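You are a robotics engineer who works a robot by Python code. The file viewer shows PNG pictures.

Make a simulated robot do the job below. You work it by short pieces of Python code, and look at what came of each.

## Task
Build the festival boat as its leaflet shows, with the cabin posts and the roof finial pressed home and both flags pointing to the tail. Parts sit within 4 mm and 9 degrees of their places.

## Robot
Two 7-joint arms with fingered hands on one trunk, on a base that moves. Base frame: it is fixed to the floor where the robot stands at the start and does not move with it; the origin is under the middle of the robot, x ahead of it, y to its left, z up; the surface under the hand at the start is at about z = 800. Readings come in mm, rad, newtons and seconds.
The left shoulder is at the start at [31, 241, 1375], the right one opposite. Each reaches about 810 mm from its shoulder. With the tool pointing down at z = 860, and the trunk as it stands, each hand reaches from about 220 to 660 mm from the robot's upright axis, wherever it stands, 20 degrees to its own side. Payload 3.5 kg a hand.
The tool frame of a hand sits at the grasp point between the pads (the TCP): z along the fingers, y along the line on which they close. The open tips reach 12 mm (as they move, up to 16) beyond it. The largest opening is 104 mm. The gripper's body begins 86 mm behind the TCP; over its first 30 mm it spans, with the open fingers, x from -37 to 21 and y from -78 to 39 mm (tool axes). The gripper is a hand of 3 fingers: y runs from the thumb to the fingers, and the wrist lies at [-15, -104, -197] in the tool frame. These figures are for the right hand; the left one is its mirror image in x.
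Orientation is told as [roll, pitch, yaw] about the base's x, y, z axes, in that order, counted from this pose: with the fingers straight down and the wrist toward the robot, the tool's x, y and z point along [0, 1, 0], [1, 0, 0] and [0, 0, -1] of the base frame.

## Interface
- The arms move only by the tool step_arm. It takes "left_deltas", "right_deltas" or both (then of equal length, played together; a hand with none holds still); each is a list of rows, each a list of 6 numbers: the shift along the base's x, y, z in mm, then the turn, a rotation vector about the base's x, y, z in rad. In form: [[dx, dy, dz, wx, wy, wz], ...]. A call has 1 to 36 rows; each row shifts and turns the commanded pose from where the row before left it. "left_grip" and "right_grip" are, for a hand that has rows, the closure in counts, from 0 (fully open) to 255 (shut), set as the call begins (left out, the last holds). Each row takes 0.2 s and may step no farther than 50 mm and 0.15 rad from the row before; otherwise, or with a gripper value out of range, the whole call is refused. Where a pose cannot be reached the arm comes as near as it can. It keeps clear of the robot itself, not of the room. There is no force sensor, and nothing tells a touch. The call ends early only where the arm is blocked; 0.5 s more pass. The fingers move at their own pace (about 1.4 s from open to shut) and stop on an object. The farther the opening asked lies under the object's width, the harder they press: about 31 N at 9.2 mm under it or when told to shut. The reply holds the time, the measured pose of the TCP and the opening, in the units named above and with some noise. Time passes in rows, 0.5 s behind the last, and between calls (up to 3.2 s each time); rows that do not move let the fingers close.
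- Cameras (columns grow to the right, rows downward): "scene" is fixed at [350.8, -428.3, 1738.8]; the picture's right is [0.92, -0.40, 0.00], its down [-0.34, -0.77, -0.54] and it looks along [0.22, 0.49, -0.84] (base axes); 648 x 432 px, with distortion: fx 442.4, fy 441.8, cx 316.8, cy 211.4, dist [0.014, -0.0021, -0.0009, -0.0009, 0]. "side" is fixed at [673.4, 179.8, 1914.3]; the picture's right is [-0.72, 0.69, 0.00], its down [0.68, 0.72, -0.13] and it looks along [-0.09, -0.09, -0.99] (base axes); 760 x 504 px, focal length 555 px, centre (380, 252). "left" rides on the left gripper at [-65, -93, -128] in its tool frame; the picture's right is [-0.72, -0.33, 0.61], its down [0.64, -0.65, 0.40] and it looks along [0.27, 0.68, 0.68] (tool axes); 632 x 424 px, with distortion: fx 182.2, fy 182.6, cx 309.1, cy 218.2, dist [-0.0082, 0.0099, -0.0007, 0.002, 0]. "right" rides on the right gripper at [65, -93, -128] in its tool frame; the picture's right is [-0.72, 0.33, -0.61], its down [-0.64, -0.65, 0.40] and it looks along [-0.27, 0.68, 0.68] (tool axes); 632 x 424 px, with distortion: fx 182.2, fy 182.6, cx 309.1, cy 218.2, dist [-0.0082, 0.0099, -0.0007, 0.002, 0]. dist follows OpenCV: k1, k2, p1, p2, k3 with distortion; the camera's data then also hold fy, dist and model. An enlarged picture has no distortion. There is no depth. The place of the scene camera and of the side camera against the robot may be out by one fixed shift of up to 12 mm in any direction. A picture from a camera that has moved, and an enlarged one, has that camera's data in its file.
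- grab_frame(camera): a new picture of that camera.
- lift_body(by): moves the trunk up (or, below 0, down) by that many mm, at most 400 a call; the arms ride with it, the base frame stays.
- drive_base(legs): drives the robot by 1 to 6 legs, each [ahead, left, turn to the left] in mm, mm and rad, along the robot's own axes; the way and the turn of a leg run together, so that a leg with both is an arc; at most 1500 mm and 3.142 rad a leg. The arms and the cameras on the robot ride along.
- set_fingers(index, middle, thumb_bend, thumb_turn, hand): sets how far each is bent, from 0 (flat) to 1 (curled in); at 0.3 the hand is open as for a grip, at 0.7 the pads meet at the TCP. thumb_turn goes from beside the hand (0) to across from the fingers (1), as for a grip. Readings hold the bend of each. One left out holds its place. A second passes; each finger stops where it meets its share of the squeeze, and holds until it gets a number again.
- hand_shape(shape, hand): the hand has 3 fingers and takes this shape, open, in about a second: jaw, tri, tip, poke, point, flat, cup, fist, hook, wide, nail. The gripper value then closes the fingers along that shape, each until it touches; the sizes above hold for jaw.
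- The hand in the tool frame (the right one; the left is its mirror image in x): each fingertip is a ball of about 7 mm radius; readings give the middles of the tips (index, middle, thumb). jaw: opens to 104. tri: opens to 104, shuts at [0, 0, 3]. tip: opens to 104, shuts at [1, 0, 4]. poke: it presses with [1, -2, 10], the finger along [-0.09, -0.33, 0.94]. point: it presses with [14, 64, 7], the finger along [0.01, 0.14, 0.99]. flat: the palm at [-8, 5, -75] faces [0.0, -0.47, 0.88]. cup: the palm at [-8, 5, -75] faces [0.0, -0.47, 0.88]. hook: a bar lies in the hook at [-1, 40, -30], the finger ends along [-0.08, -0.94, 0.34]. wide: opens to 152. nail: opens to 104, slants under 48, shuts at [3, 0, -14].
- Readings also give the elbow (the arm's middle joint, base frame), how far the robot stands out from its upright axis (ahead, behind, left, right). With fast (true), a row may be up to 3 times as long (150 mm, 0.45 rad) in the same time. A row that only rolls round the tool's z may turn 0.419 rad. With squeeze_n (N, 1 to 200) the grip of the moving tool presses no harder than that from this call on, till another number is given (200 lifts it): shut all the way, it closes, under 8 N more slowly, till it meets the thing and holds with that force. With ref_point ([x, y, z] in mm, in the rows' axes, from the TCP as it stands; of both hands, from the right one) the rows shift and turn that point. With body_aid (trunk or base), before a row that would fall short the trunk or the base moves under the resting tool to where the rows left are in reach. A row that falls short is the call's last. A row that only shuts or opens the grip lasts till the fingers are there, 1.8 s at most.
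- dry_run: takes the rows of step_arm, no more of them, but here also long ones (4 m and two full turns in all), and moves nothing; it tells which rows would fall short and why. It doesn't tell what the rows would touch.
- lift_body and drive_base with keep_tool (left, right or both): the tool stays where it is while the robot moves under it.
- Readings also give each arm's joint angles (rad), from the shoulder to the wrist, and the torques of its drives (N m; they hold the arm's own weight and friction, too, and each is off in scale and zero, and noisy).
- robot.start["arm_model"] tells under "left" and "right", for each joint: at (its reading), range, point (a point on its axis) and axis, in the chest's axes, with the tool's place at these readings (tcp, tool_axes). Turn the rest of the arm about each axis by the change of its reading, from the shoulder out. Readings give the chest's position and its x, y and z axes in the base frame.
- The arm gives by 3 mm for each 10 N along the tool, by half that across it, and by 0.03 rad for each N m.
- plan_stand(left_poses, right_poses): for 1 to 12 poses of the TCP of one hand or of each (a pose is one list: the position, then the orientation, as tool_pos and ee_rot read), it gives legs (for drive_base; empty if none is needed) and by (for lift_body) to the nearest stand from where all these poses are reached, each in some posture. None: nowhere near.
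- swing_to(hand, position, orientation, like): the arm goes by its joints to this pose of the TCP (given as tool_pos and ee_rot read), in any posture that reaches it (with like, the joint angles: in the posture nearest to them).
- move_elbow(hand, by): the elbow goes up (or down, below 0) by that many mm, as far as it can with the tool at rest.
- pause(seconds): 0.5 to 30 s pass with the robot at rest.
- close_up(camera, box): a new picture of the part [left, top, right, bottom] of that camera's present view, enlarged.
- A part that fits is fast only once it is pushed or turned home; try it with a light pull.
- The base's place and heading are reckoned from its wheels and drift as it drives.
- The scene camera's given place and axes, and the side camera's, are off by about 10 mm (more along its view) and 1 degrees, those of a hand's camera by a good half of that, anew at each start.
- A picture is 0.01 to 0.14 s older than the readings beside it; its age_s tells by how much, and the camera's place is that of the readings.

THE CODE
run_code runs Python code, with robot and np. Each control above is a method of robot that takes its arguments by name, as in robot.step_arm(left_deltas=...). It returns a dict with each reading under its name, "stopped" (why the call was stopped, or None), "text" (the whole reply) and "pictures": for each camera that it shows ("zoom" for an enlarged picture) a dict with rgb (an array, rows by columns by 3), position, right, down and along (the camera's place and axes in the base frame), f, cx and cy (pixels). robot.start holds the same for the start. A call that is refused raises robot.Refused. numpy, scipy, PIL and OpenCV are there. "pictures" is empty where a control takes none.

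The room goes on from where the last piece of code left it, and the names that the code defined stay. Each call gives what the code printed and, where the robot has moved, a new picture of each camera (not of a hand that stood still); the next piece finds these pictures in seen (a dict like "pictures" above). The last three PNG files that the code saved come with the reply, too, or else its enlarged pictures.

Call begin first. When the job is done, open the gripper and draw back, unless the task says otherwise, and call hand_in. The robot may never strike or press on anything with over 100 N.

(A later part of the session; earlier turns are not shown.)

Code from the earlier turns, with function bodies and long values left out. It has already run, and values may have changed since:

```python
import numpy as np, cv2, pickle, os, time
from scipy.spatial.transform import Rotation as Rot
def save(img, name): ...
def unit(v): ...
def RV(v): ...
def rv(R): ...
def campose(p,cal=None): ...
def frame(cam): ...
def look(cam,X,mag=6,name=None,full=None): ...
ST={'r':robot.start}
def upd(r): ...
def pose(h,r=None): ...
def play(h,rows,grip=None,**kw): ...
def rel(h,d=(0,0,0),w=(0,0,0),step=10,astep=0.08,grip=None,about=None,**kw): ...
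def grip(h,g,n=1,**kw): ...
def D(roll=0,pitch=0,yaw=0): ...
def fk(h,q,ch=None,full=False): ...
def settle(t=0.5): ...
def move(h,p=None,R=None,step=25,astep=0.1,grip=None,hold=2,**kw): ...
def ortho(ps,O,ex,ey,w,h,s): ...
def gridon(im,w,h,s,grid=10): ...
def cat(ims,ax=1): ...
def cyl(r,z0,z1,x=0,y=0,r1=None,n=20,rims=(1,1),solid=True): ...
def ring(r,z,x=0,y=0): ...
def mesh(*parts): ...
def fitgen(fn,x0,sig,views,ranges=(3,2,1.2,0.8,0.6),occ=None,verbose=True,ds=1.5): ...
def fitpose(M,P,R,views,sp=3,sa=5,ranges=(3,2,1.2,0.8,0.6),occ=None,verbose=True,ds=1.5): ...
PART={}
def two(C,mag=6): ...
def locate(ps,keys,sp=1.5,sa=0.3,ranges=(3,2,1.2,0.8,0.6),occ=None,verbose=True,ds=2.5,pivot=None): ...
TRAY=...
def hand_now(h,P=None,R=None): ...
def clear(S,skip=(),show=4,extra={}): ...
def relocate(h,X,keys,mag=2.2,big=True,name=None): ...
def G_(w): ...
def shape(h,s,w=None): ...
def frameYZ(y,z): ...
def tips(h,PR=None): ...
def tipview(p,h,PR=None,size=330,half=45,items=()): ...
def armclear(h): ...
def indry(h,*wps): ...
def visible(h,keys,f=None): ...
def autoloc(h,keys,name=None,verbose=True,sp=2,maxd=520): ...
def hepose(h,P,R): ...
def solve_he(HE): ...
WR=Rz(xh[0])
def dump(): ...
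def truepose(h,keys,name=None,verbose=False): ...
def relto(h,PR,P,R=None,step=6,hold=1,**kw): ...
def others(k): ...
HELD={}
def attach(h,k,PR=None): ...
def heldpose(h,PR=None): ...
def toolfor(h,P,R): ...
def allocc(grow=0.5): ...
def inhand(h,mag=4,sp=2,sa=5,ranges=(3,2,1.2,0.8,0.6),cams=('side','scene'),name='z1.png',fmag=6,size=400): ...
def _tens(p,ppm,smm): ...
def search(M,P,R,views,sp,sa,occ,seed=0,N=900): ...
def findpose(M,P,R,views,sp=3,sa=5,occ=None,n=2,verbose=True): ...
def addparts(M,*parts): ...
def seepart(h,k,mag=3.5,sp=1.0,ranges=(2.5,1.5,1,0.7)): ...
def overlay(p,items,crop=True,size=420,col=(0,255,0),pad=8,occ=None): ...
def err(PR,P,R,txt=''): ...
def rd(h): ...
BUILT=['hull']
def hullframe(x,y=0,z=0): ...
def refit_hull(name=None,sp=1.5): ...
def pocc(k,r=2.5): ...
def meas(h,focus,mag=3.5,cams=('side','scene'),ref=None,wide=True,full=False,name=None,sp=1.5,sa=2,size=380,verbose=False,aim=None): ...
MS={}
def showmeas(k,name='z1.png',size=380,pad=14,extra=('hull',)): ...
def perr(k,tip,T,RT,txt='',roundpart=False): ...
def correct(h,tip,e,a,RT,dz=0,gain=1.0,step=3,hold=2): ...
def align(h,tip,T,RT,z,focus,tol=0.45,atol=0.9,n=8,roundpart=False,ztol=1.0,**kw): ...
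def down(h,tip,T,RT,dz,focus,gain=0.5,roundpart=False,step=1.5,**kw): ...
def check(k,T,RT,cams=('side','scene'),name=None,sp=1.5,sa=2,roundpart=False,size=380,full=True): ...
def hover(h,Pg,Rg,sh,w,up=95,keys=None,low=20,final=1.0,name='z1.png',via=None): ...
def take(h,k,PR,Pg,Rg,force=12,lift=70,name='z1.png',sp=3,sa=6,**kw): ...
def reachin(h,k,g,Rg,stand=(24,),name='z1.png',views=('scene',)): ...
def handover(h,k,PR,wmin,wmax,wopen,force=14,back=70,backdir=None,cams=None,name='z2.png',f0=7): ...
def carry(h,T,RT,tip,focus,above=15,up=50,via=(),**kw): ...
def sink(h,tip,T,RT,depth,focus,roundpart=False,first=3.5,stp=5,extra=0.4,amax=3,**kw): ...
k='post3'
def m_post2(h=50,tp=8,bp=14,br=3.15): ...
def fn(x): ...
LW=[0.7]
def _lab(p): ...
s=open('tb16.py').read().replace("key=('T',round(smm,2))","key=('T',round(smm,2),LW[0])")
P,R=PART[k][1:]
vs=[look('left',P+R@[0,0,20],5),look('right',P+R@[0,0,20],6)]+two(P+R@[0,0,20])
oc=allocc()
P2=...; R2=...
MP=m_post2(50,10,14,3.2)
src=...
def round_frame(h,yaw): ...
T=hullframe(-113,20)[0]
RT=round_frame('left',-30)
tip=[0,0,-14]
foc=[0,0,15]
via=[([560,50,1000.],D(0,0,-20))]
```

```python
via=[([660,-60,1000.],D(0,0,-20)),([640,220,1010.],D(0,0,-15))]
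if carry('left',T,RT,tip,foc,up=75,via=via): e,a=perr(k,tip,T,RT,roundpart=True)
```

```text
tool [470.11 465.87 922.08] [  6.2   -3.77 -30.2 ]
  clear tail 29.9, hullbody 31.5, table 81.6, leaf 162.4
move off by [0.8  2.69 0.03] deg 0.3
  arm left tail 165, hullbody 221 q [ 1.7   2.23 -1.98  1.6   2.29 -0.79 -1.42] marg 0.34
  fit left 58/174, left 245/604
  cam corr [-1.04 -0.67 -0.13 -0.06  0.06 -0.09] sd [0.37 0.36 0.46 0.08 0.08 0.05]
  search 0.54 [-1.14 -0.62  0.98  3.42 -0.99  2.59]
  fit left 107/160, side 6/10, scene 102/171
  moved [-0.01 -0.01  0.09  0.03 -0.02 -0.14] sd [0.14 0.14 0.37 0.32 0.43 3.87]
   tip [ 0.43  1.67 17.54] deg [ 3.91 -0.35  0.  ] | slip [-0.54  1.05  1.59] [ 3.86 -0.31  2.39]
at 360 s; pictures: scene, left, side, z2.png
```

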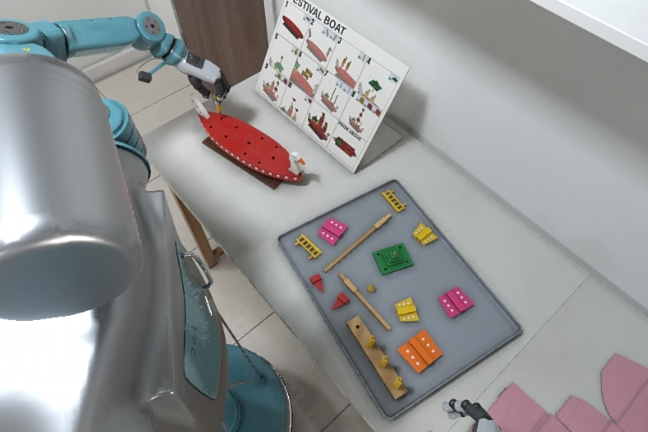

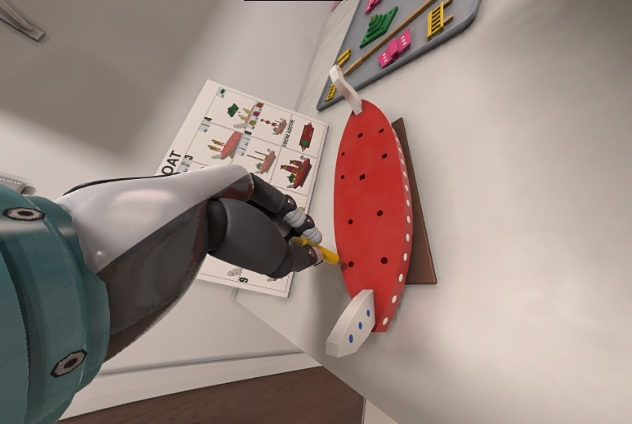

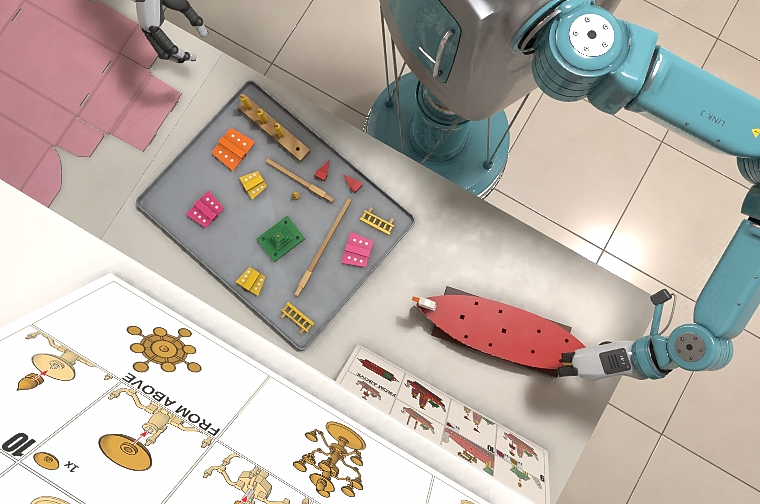

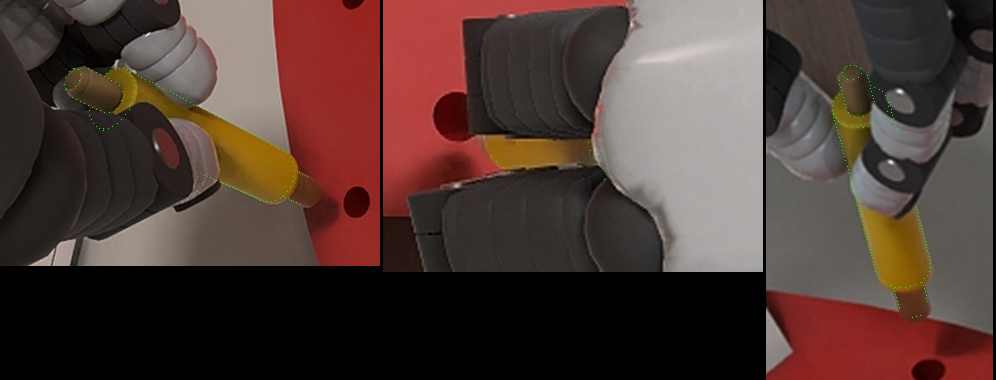

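```python
src=r'''
_locate=locate if '_locate' not in globals() else _locate
def locate(*a,**k):
    o=LW[0]; LW[0]=0.7
    try: return _locate(*a,**k)
    finally: LW[0]=o
_refit=refit_hull if '_refit' not in globals() else _refit
def refit_hull(*a,**k):
    o=LW[0]; LW[0]=0.7
    try: return _refit(*a,**k)
    finally: LW[0]=o
'''
open('tb26.py','w').write(src); exec(src)
KW=dict(cams=('scene',),mag=4.5,sa=(2,2,.1))
meas('left',foc,**KW)
if align('left',tip,T,RT,2.0,foc,roundpart=True,**KW):
    ok=sink('left',tip,T,RT,14,foc,roundpart=True,stp=3.5,**KW); print(ok)
showmeas(k)
```

```text
0 tip [ 0.47  1.85 17.41] deg [ 3.95 -0.39  0.  ] | slip [ 0.18  0.05 -0.08] [ 0.03 -0.06  0.  ]
  1 tip [ 0.94 -0.16  6.76] deg [ 0.12 -0.04  0.  ] | slip [ 0.54 -0.02 -0.4 ] [-0.13  0.01 -0.  ]
  2 tip [-0.85  0.44  2.42] deg [ 0.01  0.04 -0.  ] | slip [ 0.3   0.01 -0.3 ] [-0.05  0.05 -0.  ]
  3 tip [-0.88  0.41  2.49] deg [ 0.01  0.09 -0.  ] | slip [-0.02 -0.01  0.03] [-0.02  0.03 -0.  ]
  4 tip [ 0.13 -0.19  0.91] deg [ 0.01  0.12 -0.  ] | slip [-0.72 -0.11  0.37] [-0.01  0.11 -0.  ]
  5 tip [ 0.32 -0.15  1.76] deg [-0.    0.06  0.  ] | slip [ 0.1  -0.01 -0.07] [-0.03  0.06 -0.  ]
  start tip [ 0.32 -0.15  1.76] deg [-0.    0.06  0.  ] | slip [ 0.1  -0.01 -0.07] [-0.03  0.06 -0.  ]
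  down 2.5 of 3.8 tip [-0.02 -0.11 -0.76] deg [-0.02  0.07  0.  ] | slip [ 0.28  0.04 -0.1 ] [ 0.02 -0.14 -0.  ]
  down 2.5 of 2.0 tip [-0.23  0.24 -3.23] deg [-0.01  0.07  0.  ] | slip [ 0.1   0.01 -0.06] [-0.   -0.03 -0.  ]
  down 4.1 of 3.5 tip [ 0.22 -0.44 -7.28] deg [ 0.36  0.17 -0.  ] | slip [ 0.74 -0.7  -0.4 ] [0.37 0.12 0.  ]
  down 4.6 of 3.5 tip [  0.44   0.43 -11.92] deg [ 1.3   0.93 -0.  ] | slip [-0.16  0.04 -0.63] [ 1.02  0.77 -0.  ]
  down 1.7 of 2.5 tip [ -0.23   0.53 -13.61] deg [ 1.56  1.4  -0.  ] | slip [-0.03  0.12  0.16] [ 0.16  0.5  -0.01]
True
at 370 s; pictures: scene, left, side, z1.png
```

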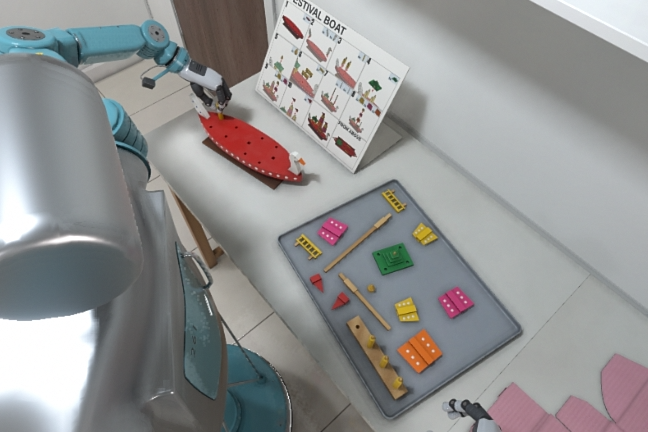

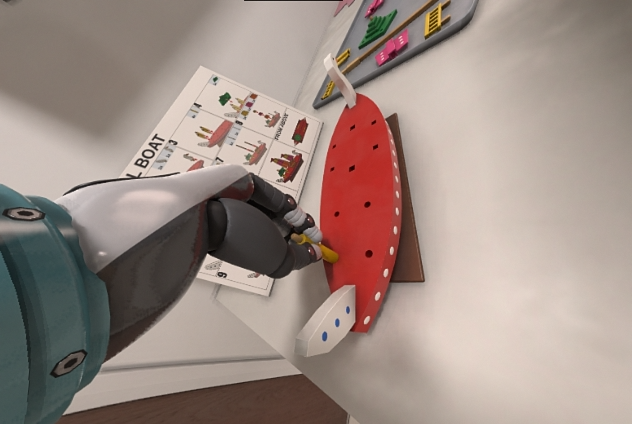

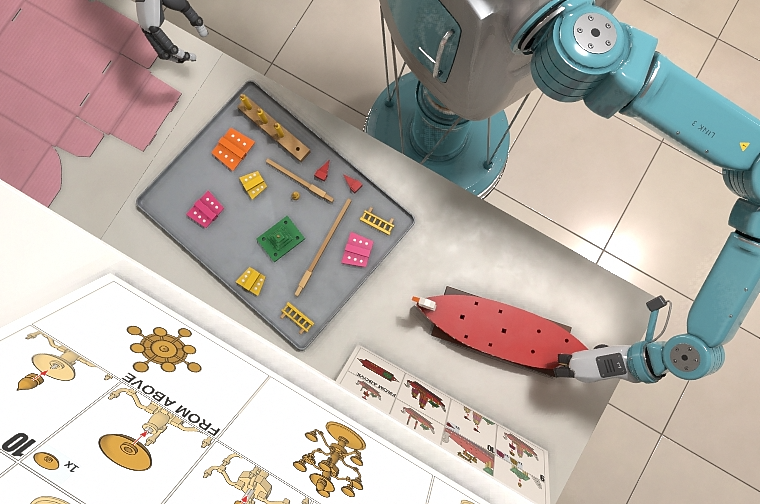

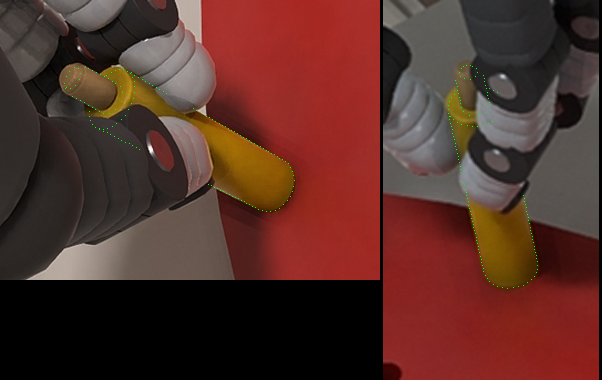

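```python
src=r'''
def torq(h,n=3):
    t=[]
    for i in range(n): t.append(ST['r'][h+'_joint torques']); (i<n-1) and settle()
    return np.mean(t,0)
def force(h,t0,n=2):
    p,T,P,A=fk(h,ST['r'][h+'_joint angles'],full=True); J=np.cross(A,(p-P)/1000.); return np.linalg.lstsq(J,torq(h,n)-t0,rcond=None)[0]
def upright(h,k,T,RT,dz,gain=0.8):
    "shifts the hand so that a seated part stands straight"
    M,P,R=PART[k]; hgt=(MS['PR'][0]-P)@R[:,2]; d=-(RT.T@(P+R[:,2]*hgt-T)); d[2]=0
    play(h,[list(np.r_[WR.T@RT@(d*gain+[0,0,dz]),0,0,0]/2)]*2+[[0]*6]*2)
'''
open('tb27.py','w').write(src); exec(src)
t0=torq('left'); z0=MS['PR'][0][2]
for dz in (0,-2,-2,-2):
    upright('left',k,T,RT,dz); meas('left',foc,**KW); perr(k,[0,0,0],T,RT,'tool dz %.1f'%(MS['PR'][0][2]-z0),True); print('     F',force('left',t0))
showmeas(k)
```

```text
tool dz -0.0 tip [-0.08  0.03  0.33] deg [ 0.95  1.01 -0.  ] | slip [ 0.55 -0.34 -0.03] [-0.54 -0.38 -0.  ]
     F [-1.32  0.27  1.1 ]
  tool dz -0.2 tip [0.04 0.02 0.27] deg [ 0.67  0.64 -0.  ] | slip [ 0.21 -0.19  0.16] [-0.27 -0.26  0.  ]
     F [-1.75  0.52 -2.59]
  tool dz -0.2 tip [0.06 0.49 0.01] deg [-0.01  0.15  0.  ] | slip [ 0.64 -0.43 -0.28] [-0.64 -0.33 -0.  ]
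     F [-0.28  1.86 -7.34]
  tool dz -0.4 tip [0.1  0.41 0.02] deg [ 0.02  0.1  -0.  ] | slip [-0.05  0.09  0.2 ] [-0.01  0.05 -0.  ]
     F [-0.8   0.87 -9.53]
at 376 s; pictures: scene, side, z1.png
```

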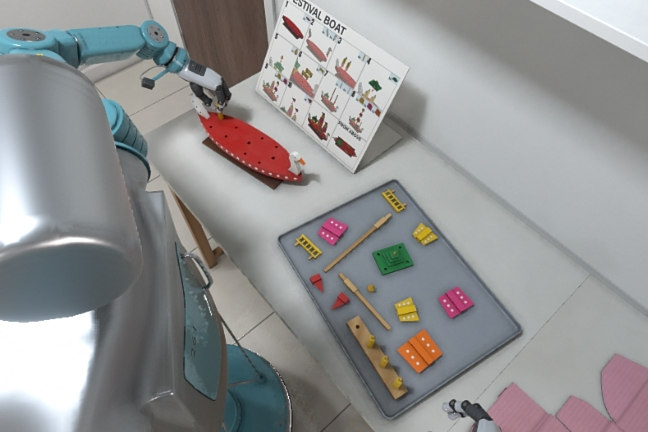

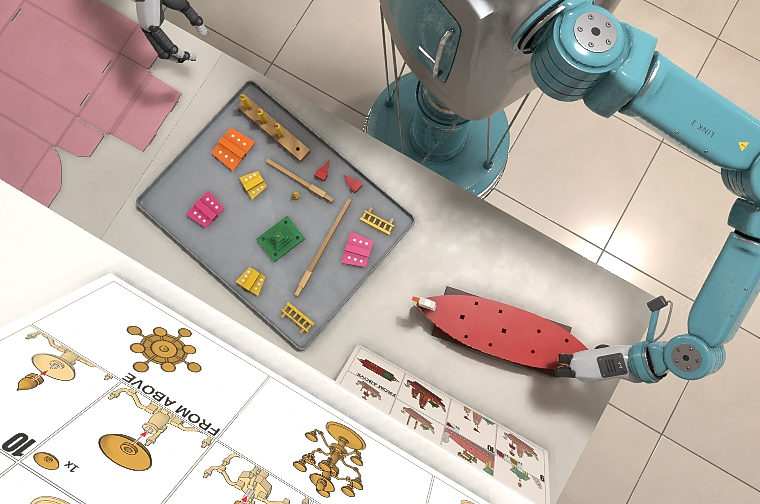

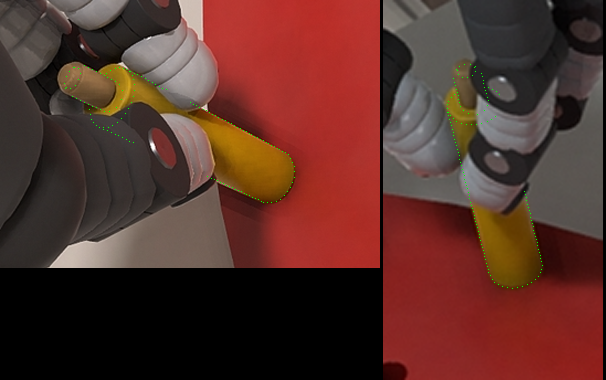

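```python
def stepz(h,k,dz,T,RT,z0,t0):
    rel(h,[0,0,dz],step=1.5); settle(); meas(h,foc,**KW); e,a=perr(k,[0,0,0],T,RT,'cmd %.1f tool dz %.1f'%(dz,MS['PR'][0][2]-z0),True); print('     F',force(h,t0)); return e
for dz in (-3,7.5,2,1.5):
    e=stepz('left',k,dz,T,RT,z0,t0)
showmeas(k)
```

```text
cmd -3.0 tool dz -1.0 tip [ 0.11  0.78 -0.35] deg [ 0.04  0.15 -0.  ] | slip [-0.01 -0.03  0.19] [ 0.03  0.08 -0.  ]
     F [  0.71   0.36 -14.24]
  cmd 7.5 tool dz -0.9 tip [ 0.08 -0.21  0.45] deg [ 0.1   0.03 -0.  ] | slip [-0.14 -0.27  0.79] [ 0.01 -0.33  0.  ]
     F [-1.7   1.08 -1.8 ]
  cmd 2.0 tool dz -0.8 tip [ 0.04 -0.5   0.94] deg [ 0.14  0.19 -0.  ] | slip [-0.87 -0.08  0.35] [ 0.02 -0.04  0.  ]
     F [-0.05  0.69  3.39]
  cmd 1.5 tool dz -0.2 tip [-0.08 -0.79  1.52] deg [-0.05  0.36  0.  ] | slip [ 0.8  -0.02 -0.05] [-0.11  0.1  -0.  ]
     F [0.29 1.76 6.42]
at 383 s; pictures: scene, side, z1.png
```

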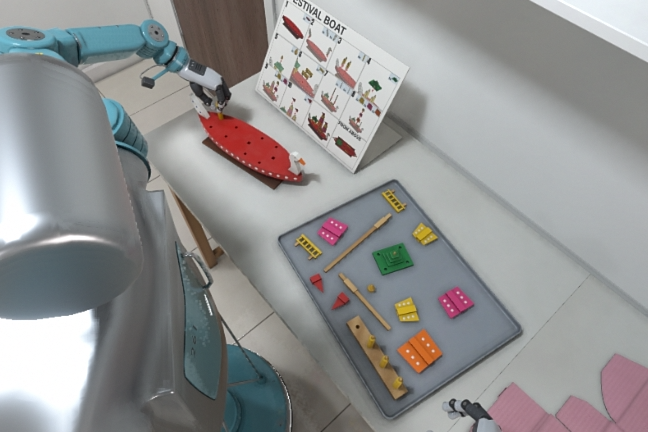

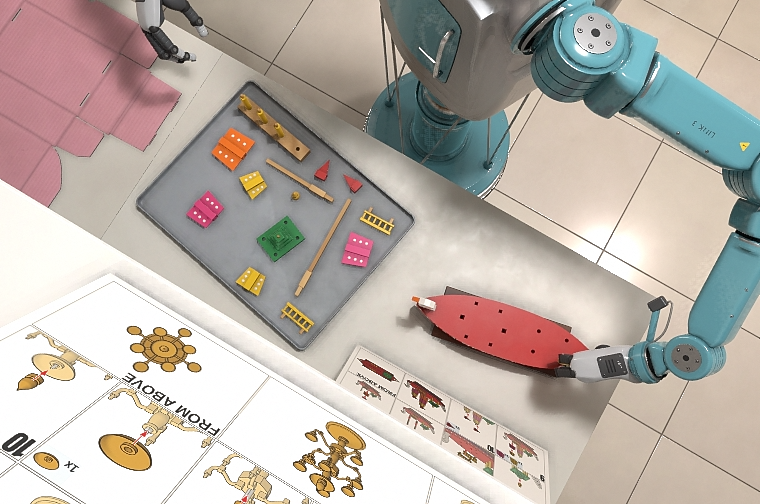

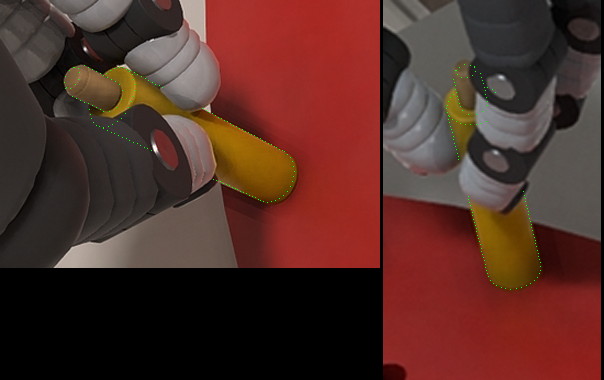

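```python
e=stepz('left',k,-9,T,RT,z0,t0)
rel('left',[0,0,6],step=1.5); grip('left',255,n=3,squeeze_n=2.5); rd('left'); e=stepz('left',k,0.01,T,RT,z0,t0)
def looseview(h,k,T,RT,name=None):
    e,a=check(k,T,RT,cams=('scene',h,'side'),name=name,sp=(1,1,3),sa=(2,2,.1),roundpart=True); return e
for i in range(2):
    rel('left',[0,0,4],step=1); settle(); print('F',force('left',t0),'tool z',pose('left')[0][2]-z0); rd('left'); e=looseview('left',k,T,RT,'z1.png')
```

```text
cmd -9.0 tool dz -1.6 tip [-0.   -0.22  0.38] deg [ 0.17  0.3  -0.  ] | slip [-0.45  0.25  0.22] [ 0.12  0.44 -0.  ]
     F [  0.72  -0.37 -10.52]
  left w 3.7 [[-9.4, 9.9, 4.8], [8.8, 8.3, 3.0], [-1.4, -7.6, 2.0]]
  cmd 0.0 tool dz -0.4 tip [-0.12 -0.16  1.71] deg [ 0.13  0.03 -0.  ] | slip [-0.18 -0.12  0.22] [-0.05 -0.52  0.  ]
     F [-2.33 -0.17 -0.53]
F [-0.63  1.76  5.04] tool z 1.364948248235578
  left w 2.6 [[-10.5, 12.3, 4.9], [9.1, 7.7, 4.2], [-0.8, -7.2, 3.4]]
  fit scene 107/153, left 101/149, side 9/9
  moved [ 0.01  0.    0.1   0.01 -0.14 -0.  ] sd [0.15 0.15 0.35 0.38 0.41 0.1 ]
  post3 origin tip [-0.27 -0.16  2.25] deg [-0.02 -0.09  0.  ] | slip
F [-1.16  2.38  5.51] tool z 5.264948248235555
  left w 2.5 [[-9.5, 11.0, 4.8], [9.0, 9.8, 3.9], [-1.1, -8.0, 3.2]]
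  fit scene 101/147, left 106/150
  moved [-0.    0.01  0.31  0.02 -0.1  -0.  ] sd [0.14 0.14 0.39 0.37 0.43 0.1 ]
  post3 origin tip [-0.78 -0.35  2.34] deg [-0.18  0.08  0.  ] | slip
at 393 s; pictures: scene, left, side, z1.png
```

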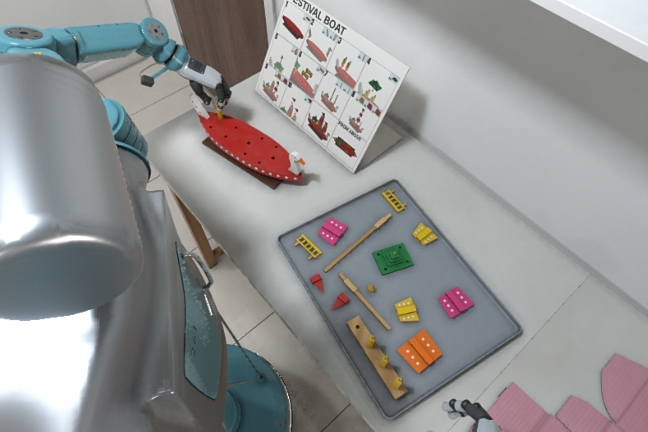

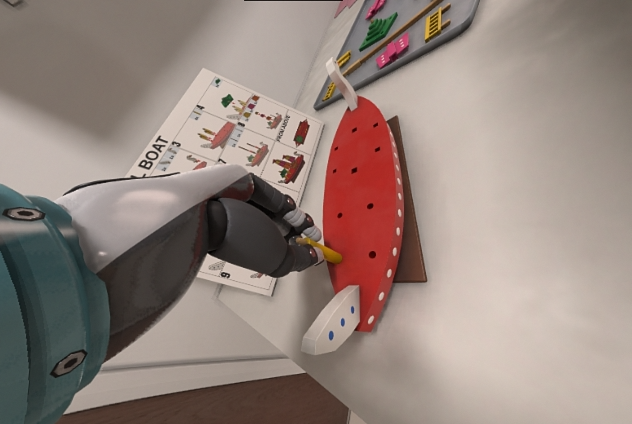

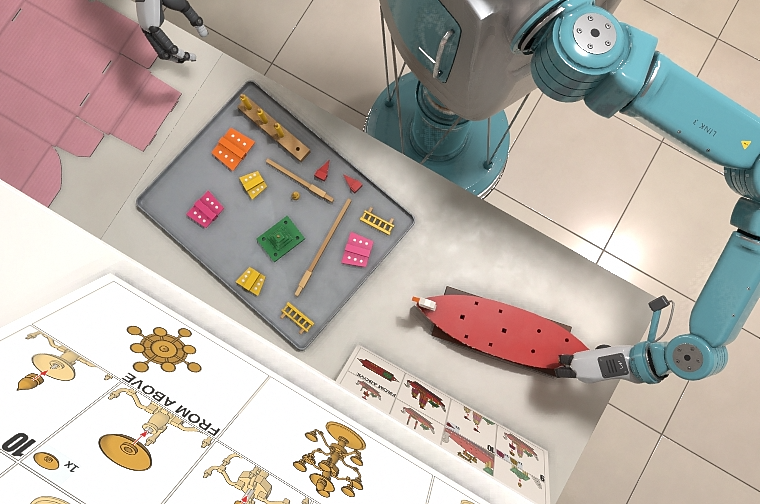

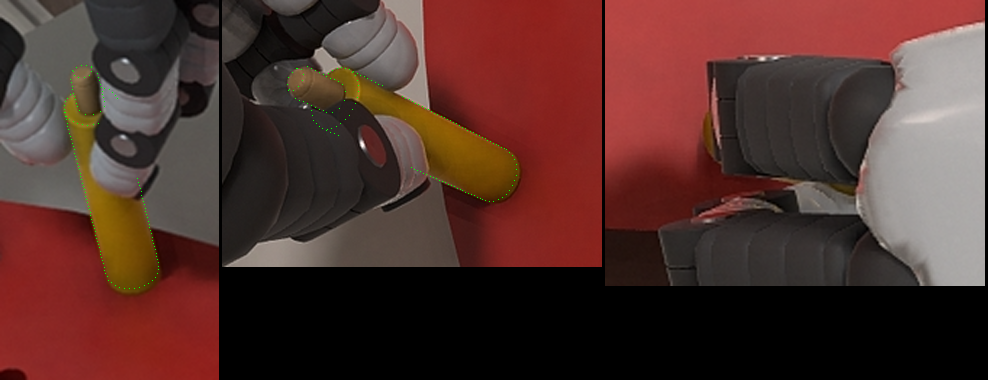

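```python
grip('left',G_(28)); HELD.pop('left'); rel('left',[0,0,25],step=6); rel('left',[0,0,30],step=10); settle(2)
refit_hull(sp=1.5); T=hullframe(-113,20)[0]
e=looseview('left',k,T,RT)
Rl=D(0,-50,20); Pl=T+[-10,0,110]; clear(hand_now('left',Pl,Rl))
if indry('left',(Pl,Rl)):
    move('left',Pl,Rl); settle(); armclear('left'); e=looseview('left',k,T,RT,'z2.png')
    v=look('left',T+[0,0,10],6); print(campose(v)[0]-T); v['W']=MS['views'][1]['W']
    u=unit(np.cross(campose(v)[0]-T,[0,0,1])); save(gridon(ortho(v,T+[0,0,30]+u*20,-u,[0,0,-1],40,60,10),40,60,10,5),'z1.png')
```

```text
hull moved [-0.22 -0.5   0.  ] deg 0.24
  fit scene 118/177, left 145/173, side 36/36
  moved [ 0.01  0.01 -0.12  0.04  0.03  0.  ] sd [0.11 0.11 0.44 0.3  0.33 0.1 ]
  post3 origin tip [ 0.27 -0.14  1.49] deg [-0.14  0.04  0.  ] | slip
  clear post3 28.9, tail 65.0, hullbody 84.6, table 134.8
left hand would fall short: row 5, 6, 7, 8 (row 5: joint 2, 5 at its end (1 is at the shoulder); short by 3.0 mm and 0.052 rad; another posture of the arm reaches the last pose; with body_aid the robot looks for a place from which the rows are in reach)
left fingertips at the last pose, as now bent (base frame): [[478.0, 463.0, 973.0], [471.0, 480.0, 973.0], [448.0, 462.0, 941.0]]
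at 399 s; pictures: scene, left, side, 960_zoom.png, 962_zoom.png, 963_zoom.png
```

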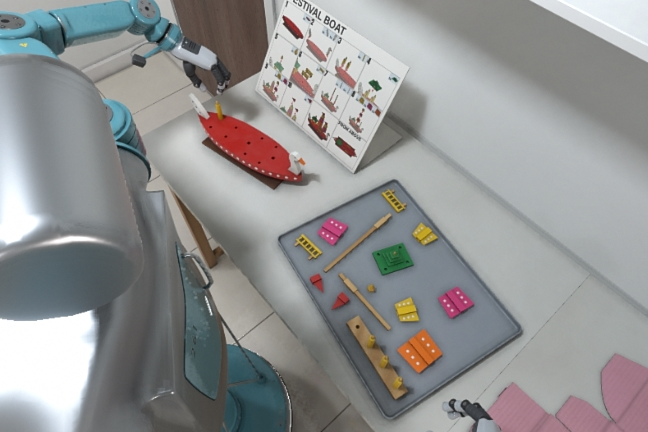

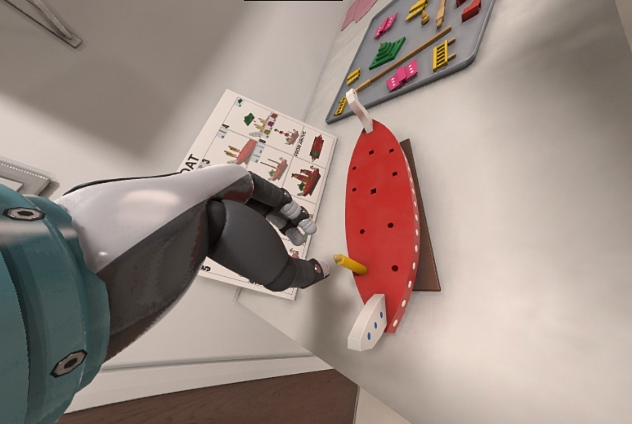

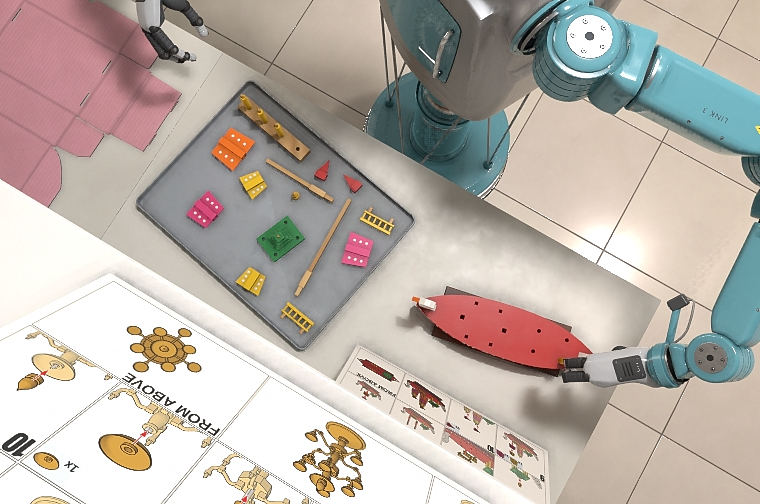

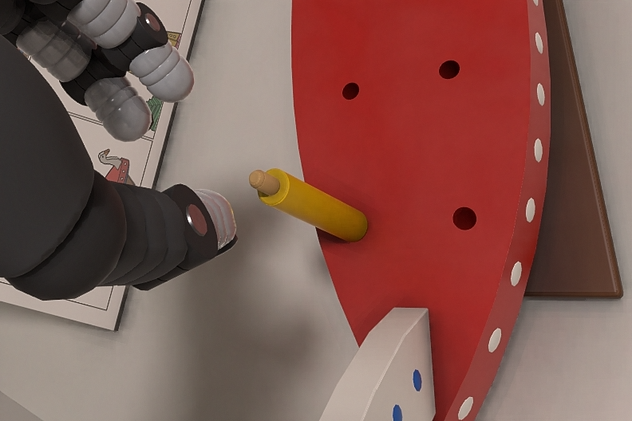

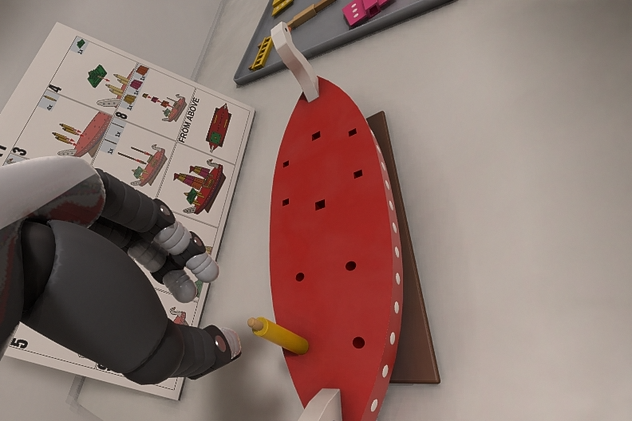

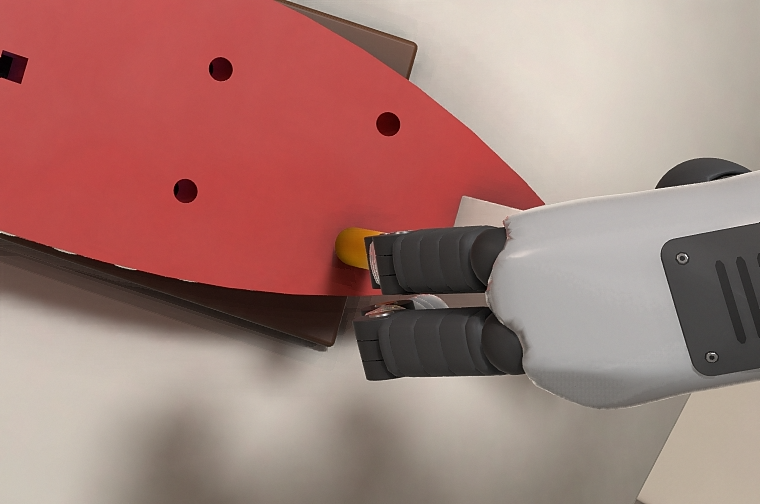

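```python
move('left',T+[-40,-60,130],D(0,-20,10)); settle()
def ownviews(h,C,ref,mag=6,aim=None,ex=()):
    f=frame(h); v=look(h,C,mag,full=f); locate([v,look(h,hullframe(0)[0] if aim is None else aim,1.8,full=f)],ref,sp=0.7,sa=0.1,ranges=(2.5,1.5,1,0.6),occ=allocc()+sum([pocc(x) for x in ex],[]),verbose=False,ds=1.2); return v
vs=two(T+[0,0,30])+[ownviews('left',T+[0,0,28],BUILT,ex=[k])]
def postfit(P,vs):
    def fn(x):
        M=mesh(cyl(x[7],x[4],x[5],n=16),cyl(3,x[5],x[6]-1,n=10,rims=(1,0)),cyl(3,x[6]-1,x[6],r1=2.1,n=10,rims=(0,1))); return M,M[0]@RV(np.radians([x[2],x[3],0])).T+P+[x[0],x[1],0]
    x,sd=fitgen(fn,[0,0,0,0,0.5,51,61,6],[.5,.5,1,1,2,2,2,.3],vs,(1.5,1,0.6),allocc(),ds=0.7); print('  xy,tilt',x[:4],'foot,shoulder,top,r',x[4:],'sd',sd[4:]); M,V=fn(x); return [(V,M[1],M[2]),np.zeros(3),np.eye(3)]
it=postfit(T,vs); it[0]=(it[0][0]-T,)+it[0][1:]; it[1]=T
save(cat([overlay(v,[it],size=450,pad=8) for v in vs]),'z1.png')
rv_=two(np.array([556,-230,840.])); Mr=mesh(ring(3.6,0)); print('rack hole',fitpose(Mr,np.array([551.6,-190.9,821.5]),np.eye(3),rv_,2,.01,ds=.5)[0])
postfit(PART['post2'][1],rv_)
```

```text
move off by [ 6.49  9.43 -2.43] deg 6.0
  fit side 254/262, scene 166/256, left 186/222
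  xy,tilt [ 0.04  0.31 -0.07 -0.07] foot,shoulder,top,r [-0.05 51.72 61.29  5.97] sd [0.39 0.33 0.82 0.07]
  fit side 15/36, scene 16/36
  moved [-0.3   0.22 -0.07 -0.   -0.   -0.  ] sd [0.37 0.3  0.84 0.01 0.01 0.01]
rack hole [ 551.3  -190.68  821.43]
  fit side 221/258, scene 245/261
  xy,tilt [-0.07 -0.07 -0.12  0.02] foot,shoulder,top,r [-0.9  50.54 60.96  6.  ] sd [1.09 0.63 1.6  0.07]
at 402 s; pictures: scene, left, side, z1.png
```

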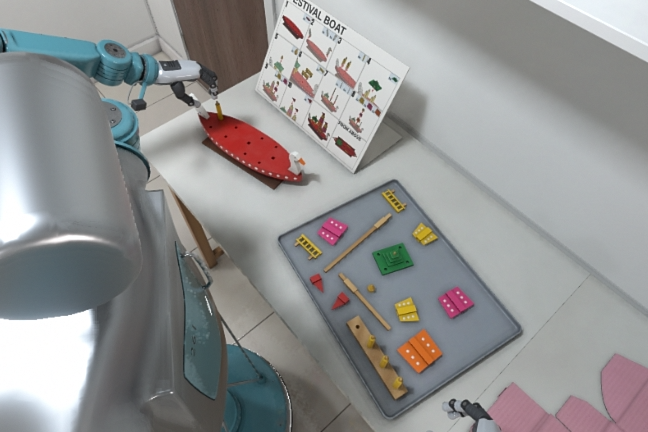

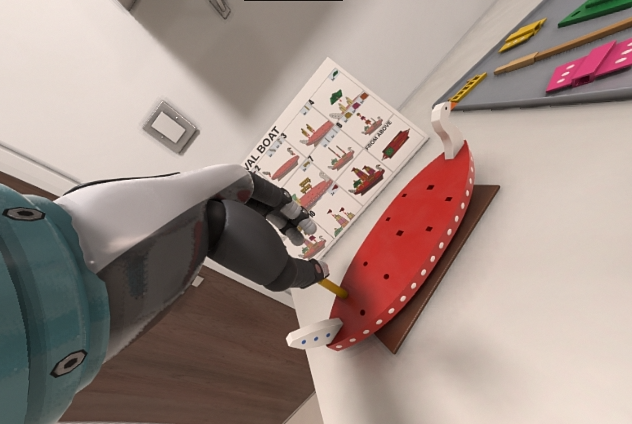

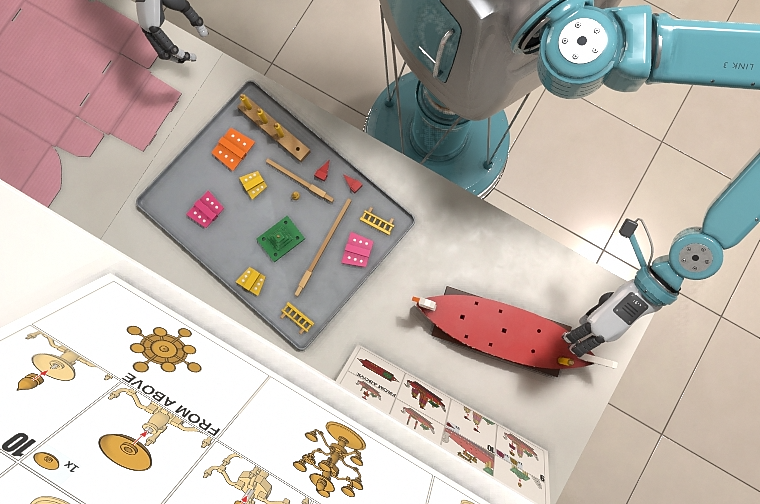

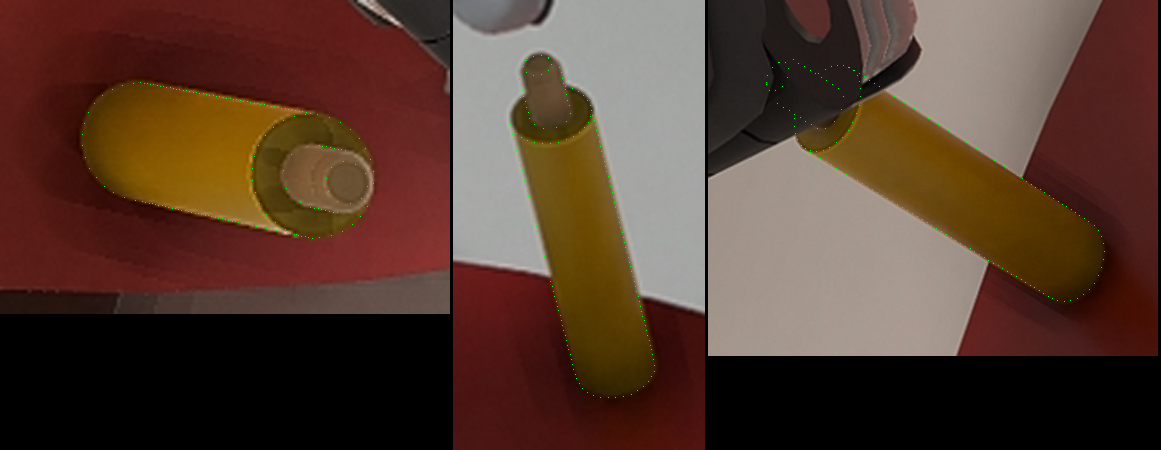

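```python
MP=m_post2(51.8,9.8,13.5,3.2)
PART['post3']=[MP,hullframe(-113,20)[0],hullframe(0)[1]]; BUILT.append('post3')
for i in range(3): PART['post%d'%i]=[MP,PART['post%d'%i][1]*[1,1,0]+[0,0,821.3],np.eye(3)]
dump(); armclear('left')
k='post2'; Rg=D(0,0,-20); Pg=PART[k][1]+[0,0,44]-Rg[:,1]*0.3
back=[([560,380,1010.],D(0,0,-10)),([640,200,1010.],D(0,0,-15)),([660,-60,1000.],D(0,0,-20))]
PR=hover('left',Pg,Rg,'tri',28,up=90,low=28,via=back,name=None)
def pullpost(k,PR,Pg,Rg):
    if np.linalg.norm(PR[0]-Pg)>0.8: relto('left',PR,Pg)
    grip('left',255,n=3,squeeze_n=8); rd('left'); attach('left',k,(Pg,Rg)); TRAY.remove(k)
    rel('left',[0,0,20],step=2); rel('left',[0,0,90],step=12); grip('left',255,n=3,squeeze_n=15); settle(2); rd('left')
    meas('left',[0,0,20],ref=TRAY,aim=[600,-150,810],full=True,sp=2,sa=(6,6,.1),name='z1.png',verbose=True); print('axis in hand',HELD['left'][2][:,2],HELD['left'][1])
if PR is not None and np.linalg.norm(PR[0]-Pg)<3.5: pullpost(k,PR,Pg,Rg)
```

```text
arm left tail 235, post3 248 q [ 1.41  2.56 -1.97  2.14  2.79 -0.12 -1.43] marg 0.00
  clear post2 8.2, post1 17.3, rack 32.2, rim 48.6
left hand would fall short: row 16, 17, 18, 19, 20, 21, 22, 23, 24, 25, 26, 27, 28 (row 16: joint 2, 5 at its end (1 is at the shoulder); short by 38.0 mm and 0.017 rad; another posture of the arm reaches the last pose; with body_aid the robot looks for a place from which the rows are in reach)
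left fingertips at the last pose, as now bent (base frame): [[573.0, -252.0, 859.0], [579.0, -235.0, 860.0], [535.0, -229.0, 861.0]]
at 402 s; pictures: scene, side
```

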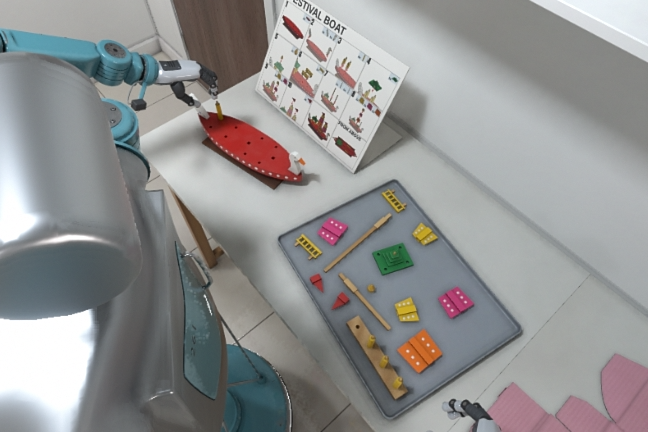

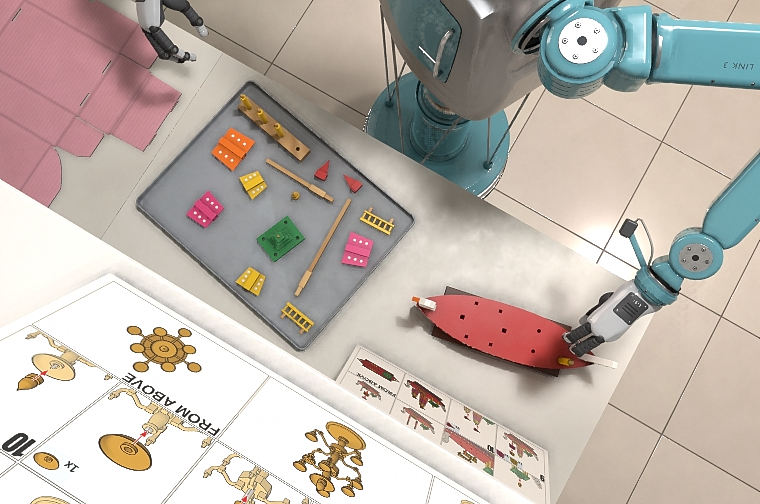

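```python
print(ST['r']['left_elbow'])
if indry('left',([520,420,1020],D(0,0,-15))): move('left',[520,420,1020],D(0,0,-15))
armclear('left'); print(ST['r']['left_elbow'])
r=upd(robot.move_elbow(hand='left',by=-200)); armclear('left'); print(ST['r']['left_elbow'],pose('left')[0])
print(indry('left',*back[1:],(Pg+[0,0,90],Rg),(Pg,Rg)))
```

```text
[56.6, 335.1, 1287.8]
move off by [-1.41  3.18 -0.97] deg 0.1
  arm left post3 259, tail 266 q [ 0.89  2.23 -1.39  1.85  2.56 -0.52 -0.97] marg 0.30
[189.8, 377.4, 1354.1]
  arm left post3 258, tail 259 q [ 2.16  2.24 -1.77  1.85  1.61 -1.25 -0.46] marg 0.32
[157.6, 385.0, 1151.4] [ 518.98  423.07 1018.73]
True
at 406 s; pictures: scene, left, side
```

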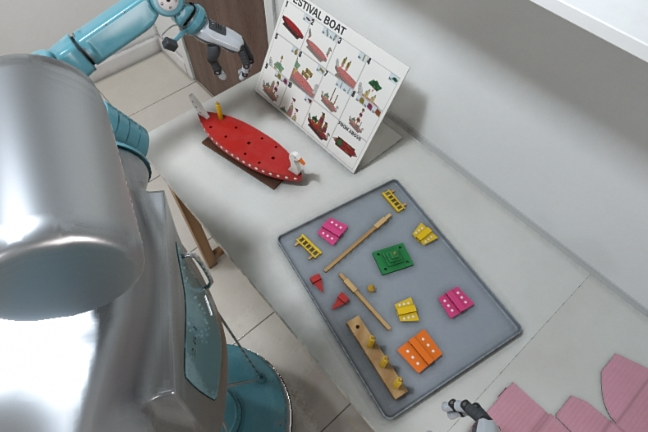

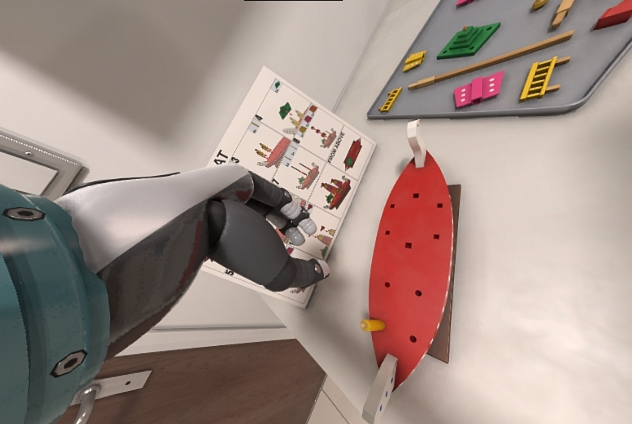

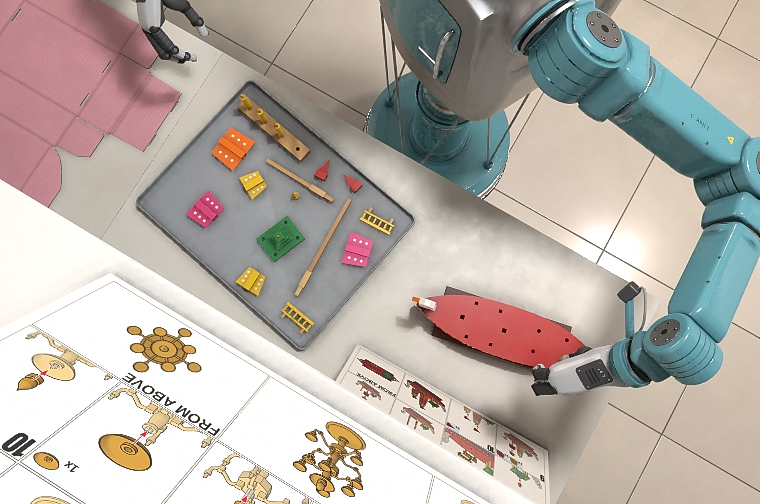

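```python
PR=hover('left',Pg,Rg,'tri',28,up=90,low=28,via=back[1:],name=None)
if PR is not None and np.linalg.norm(PR[0]-Pg)<3.5: pullpost(k,PR,Pg,Rg)
```

```text
clear post2 8.2, post1 17.3, rack 32.2, rim 48.6
move off by [ 1.11 -3.61 -1.77] deg 0.1
move off by [-1.91  1.31  2.33] deg 0.5
move off by [2.68 0.35 0.73] deg 0.2
  arm left post2 239, post1 251 q [ 1.75  0.15 -1.92  1.96  0.85 -1.36  1.85] marg 0.55
move off by [-3.22 -0.62 -1.37] deg 0.3
    err [ -1.83  -2.45 -27.31] deg [ 0.15 -0.1  -0.35]
    err [ 0.58  0.85 -0.47] deg [ 0.31 -0.11  0.04]
  arm left post2 157, post1 174 q [ 1.52  0.12 -2.01  1.83  0.62 -1.3   1.87] marg 0.52
  left w 4.7 [[-9.3, 8.2, 3.7], [7.9, 9.4, 3.0], [-1.1, -8.6, 2.4]]
  left w 2.7 [[-8.8, 5.8, 4.3], [9.4, 10.3, 4.2], [-0.2, -6.6, 2.5]]
  fit left 1389/2114, left 2173/4454
  cam corr [ 0.2   0.1  -0.73  0.    0.13  0.06] sd [0.21 0.22 0.18 0.03 0.04 0.02]
  search 0.45 [ 1.95  0.75 -0.6  -0.13  5.48  0.  ]
  fit left 111/153, side 95/131, scene 76/107
  moved [ 0.01 -0.01 -0.   -0.02  0.05  0.  ] sd [0.14 0.13 0.34 0.29 0.35 0.1 ]
axis in hand [ 0.04  0.09 -1.  ] [ 0.36 -0.29 44.42]
at 429 s; pictures: scene, left, side, z1.png
```

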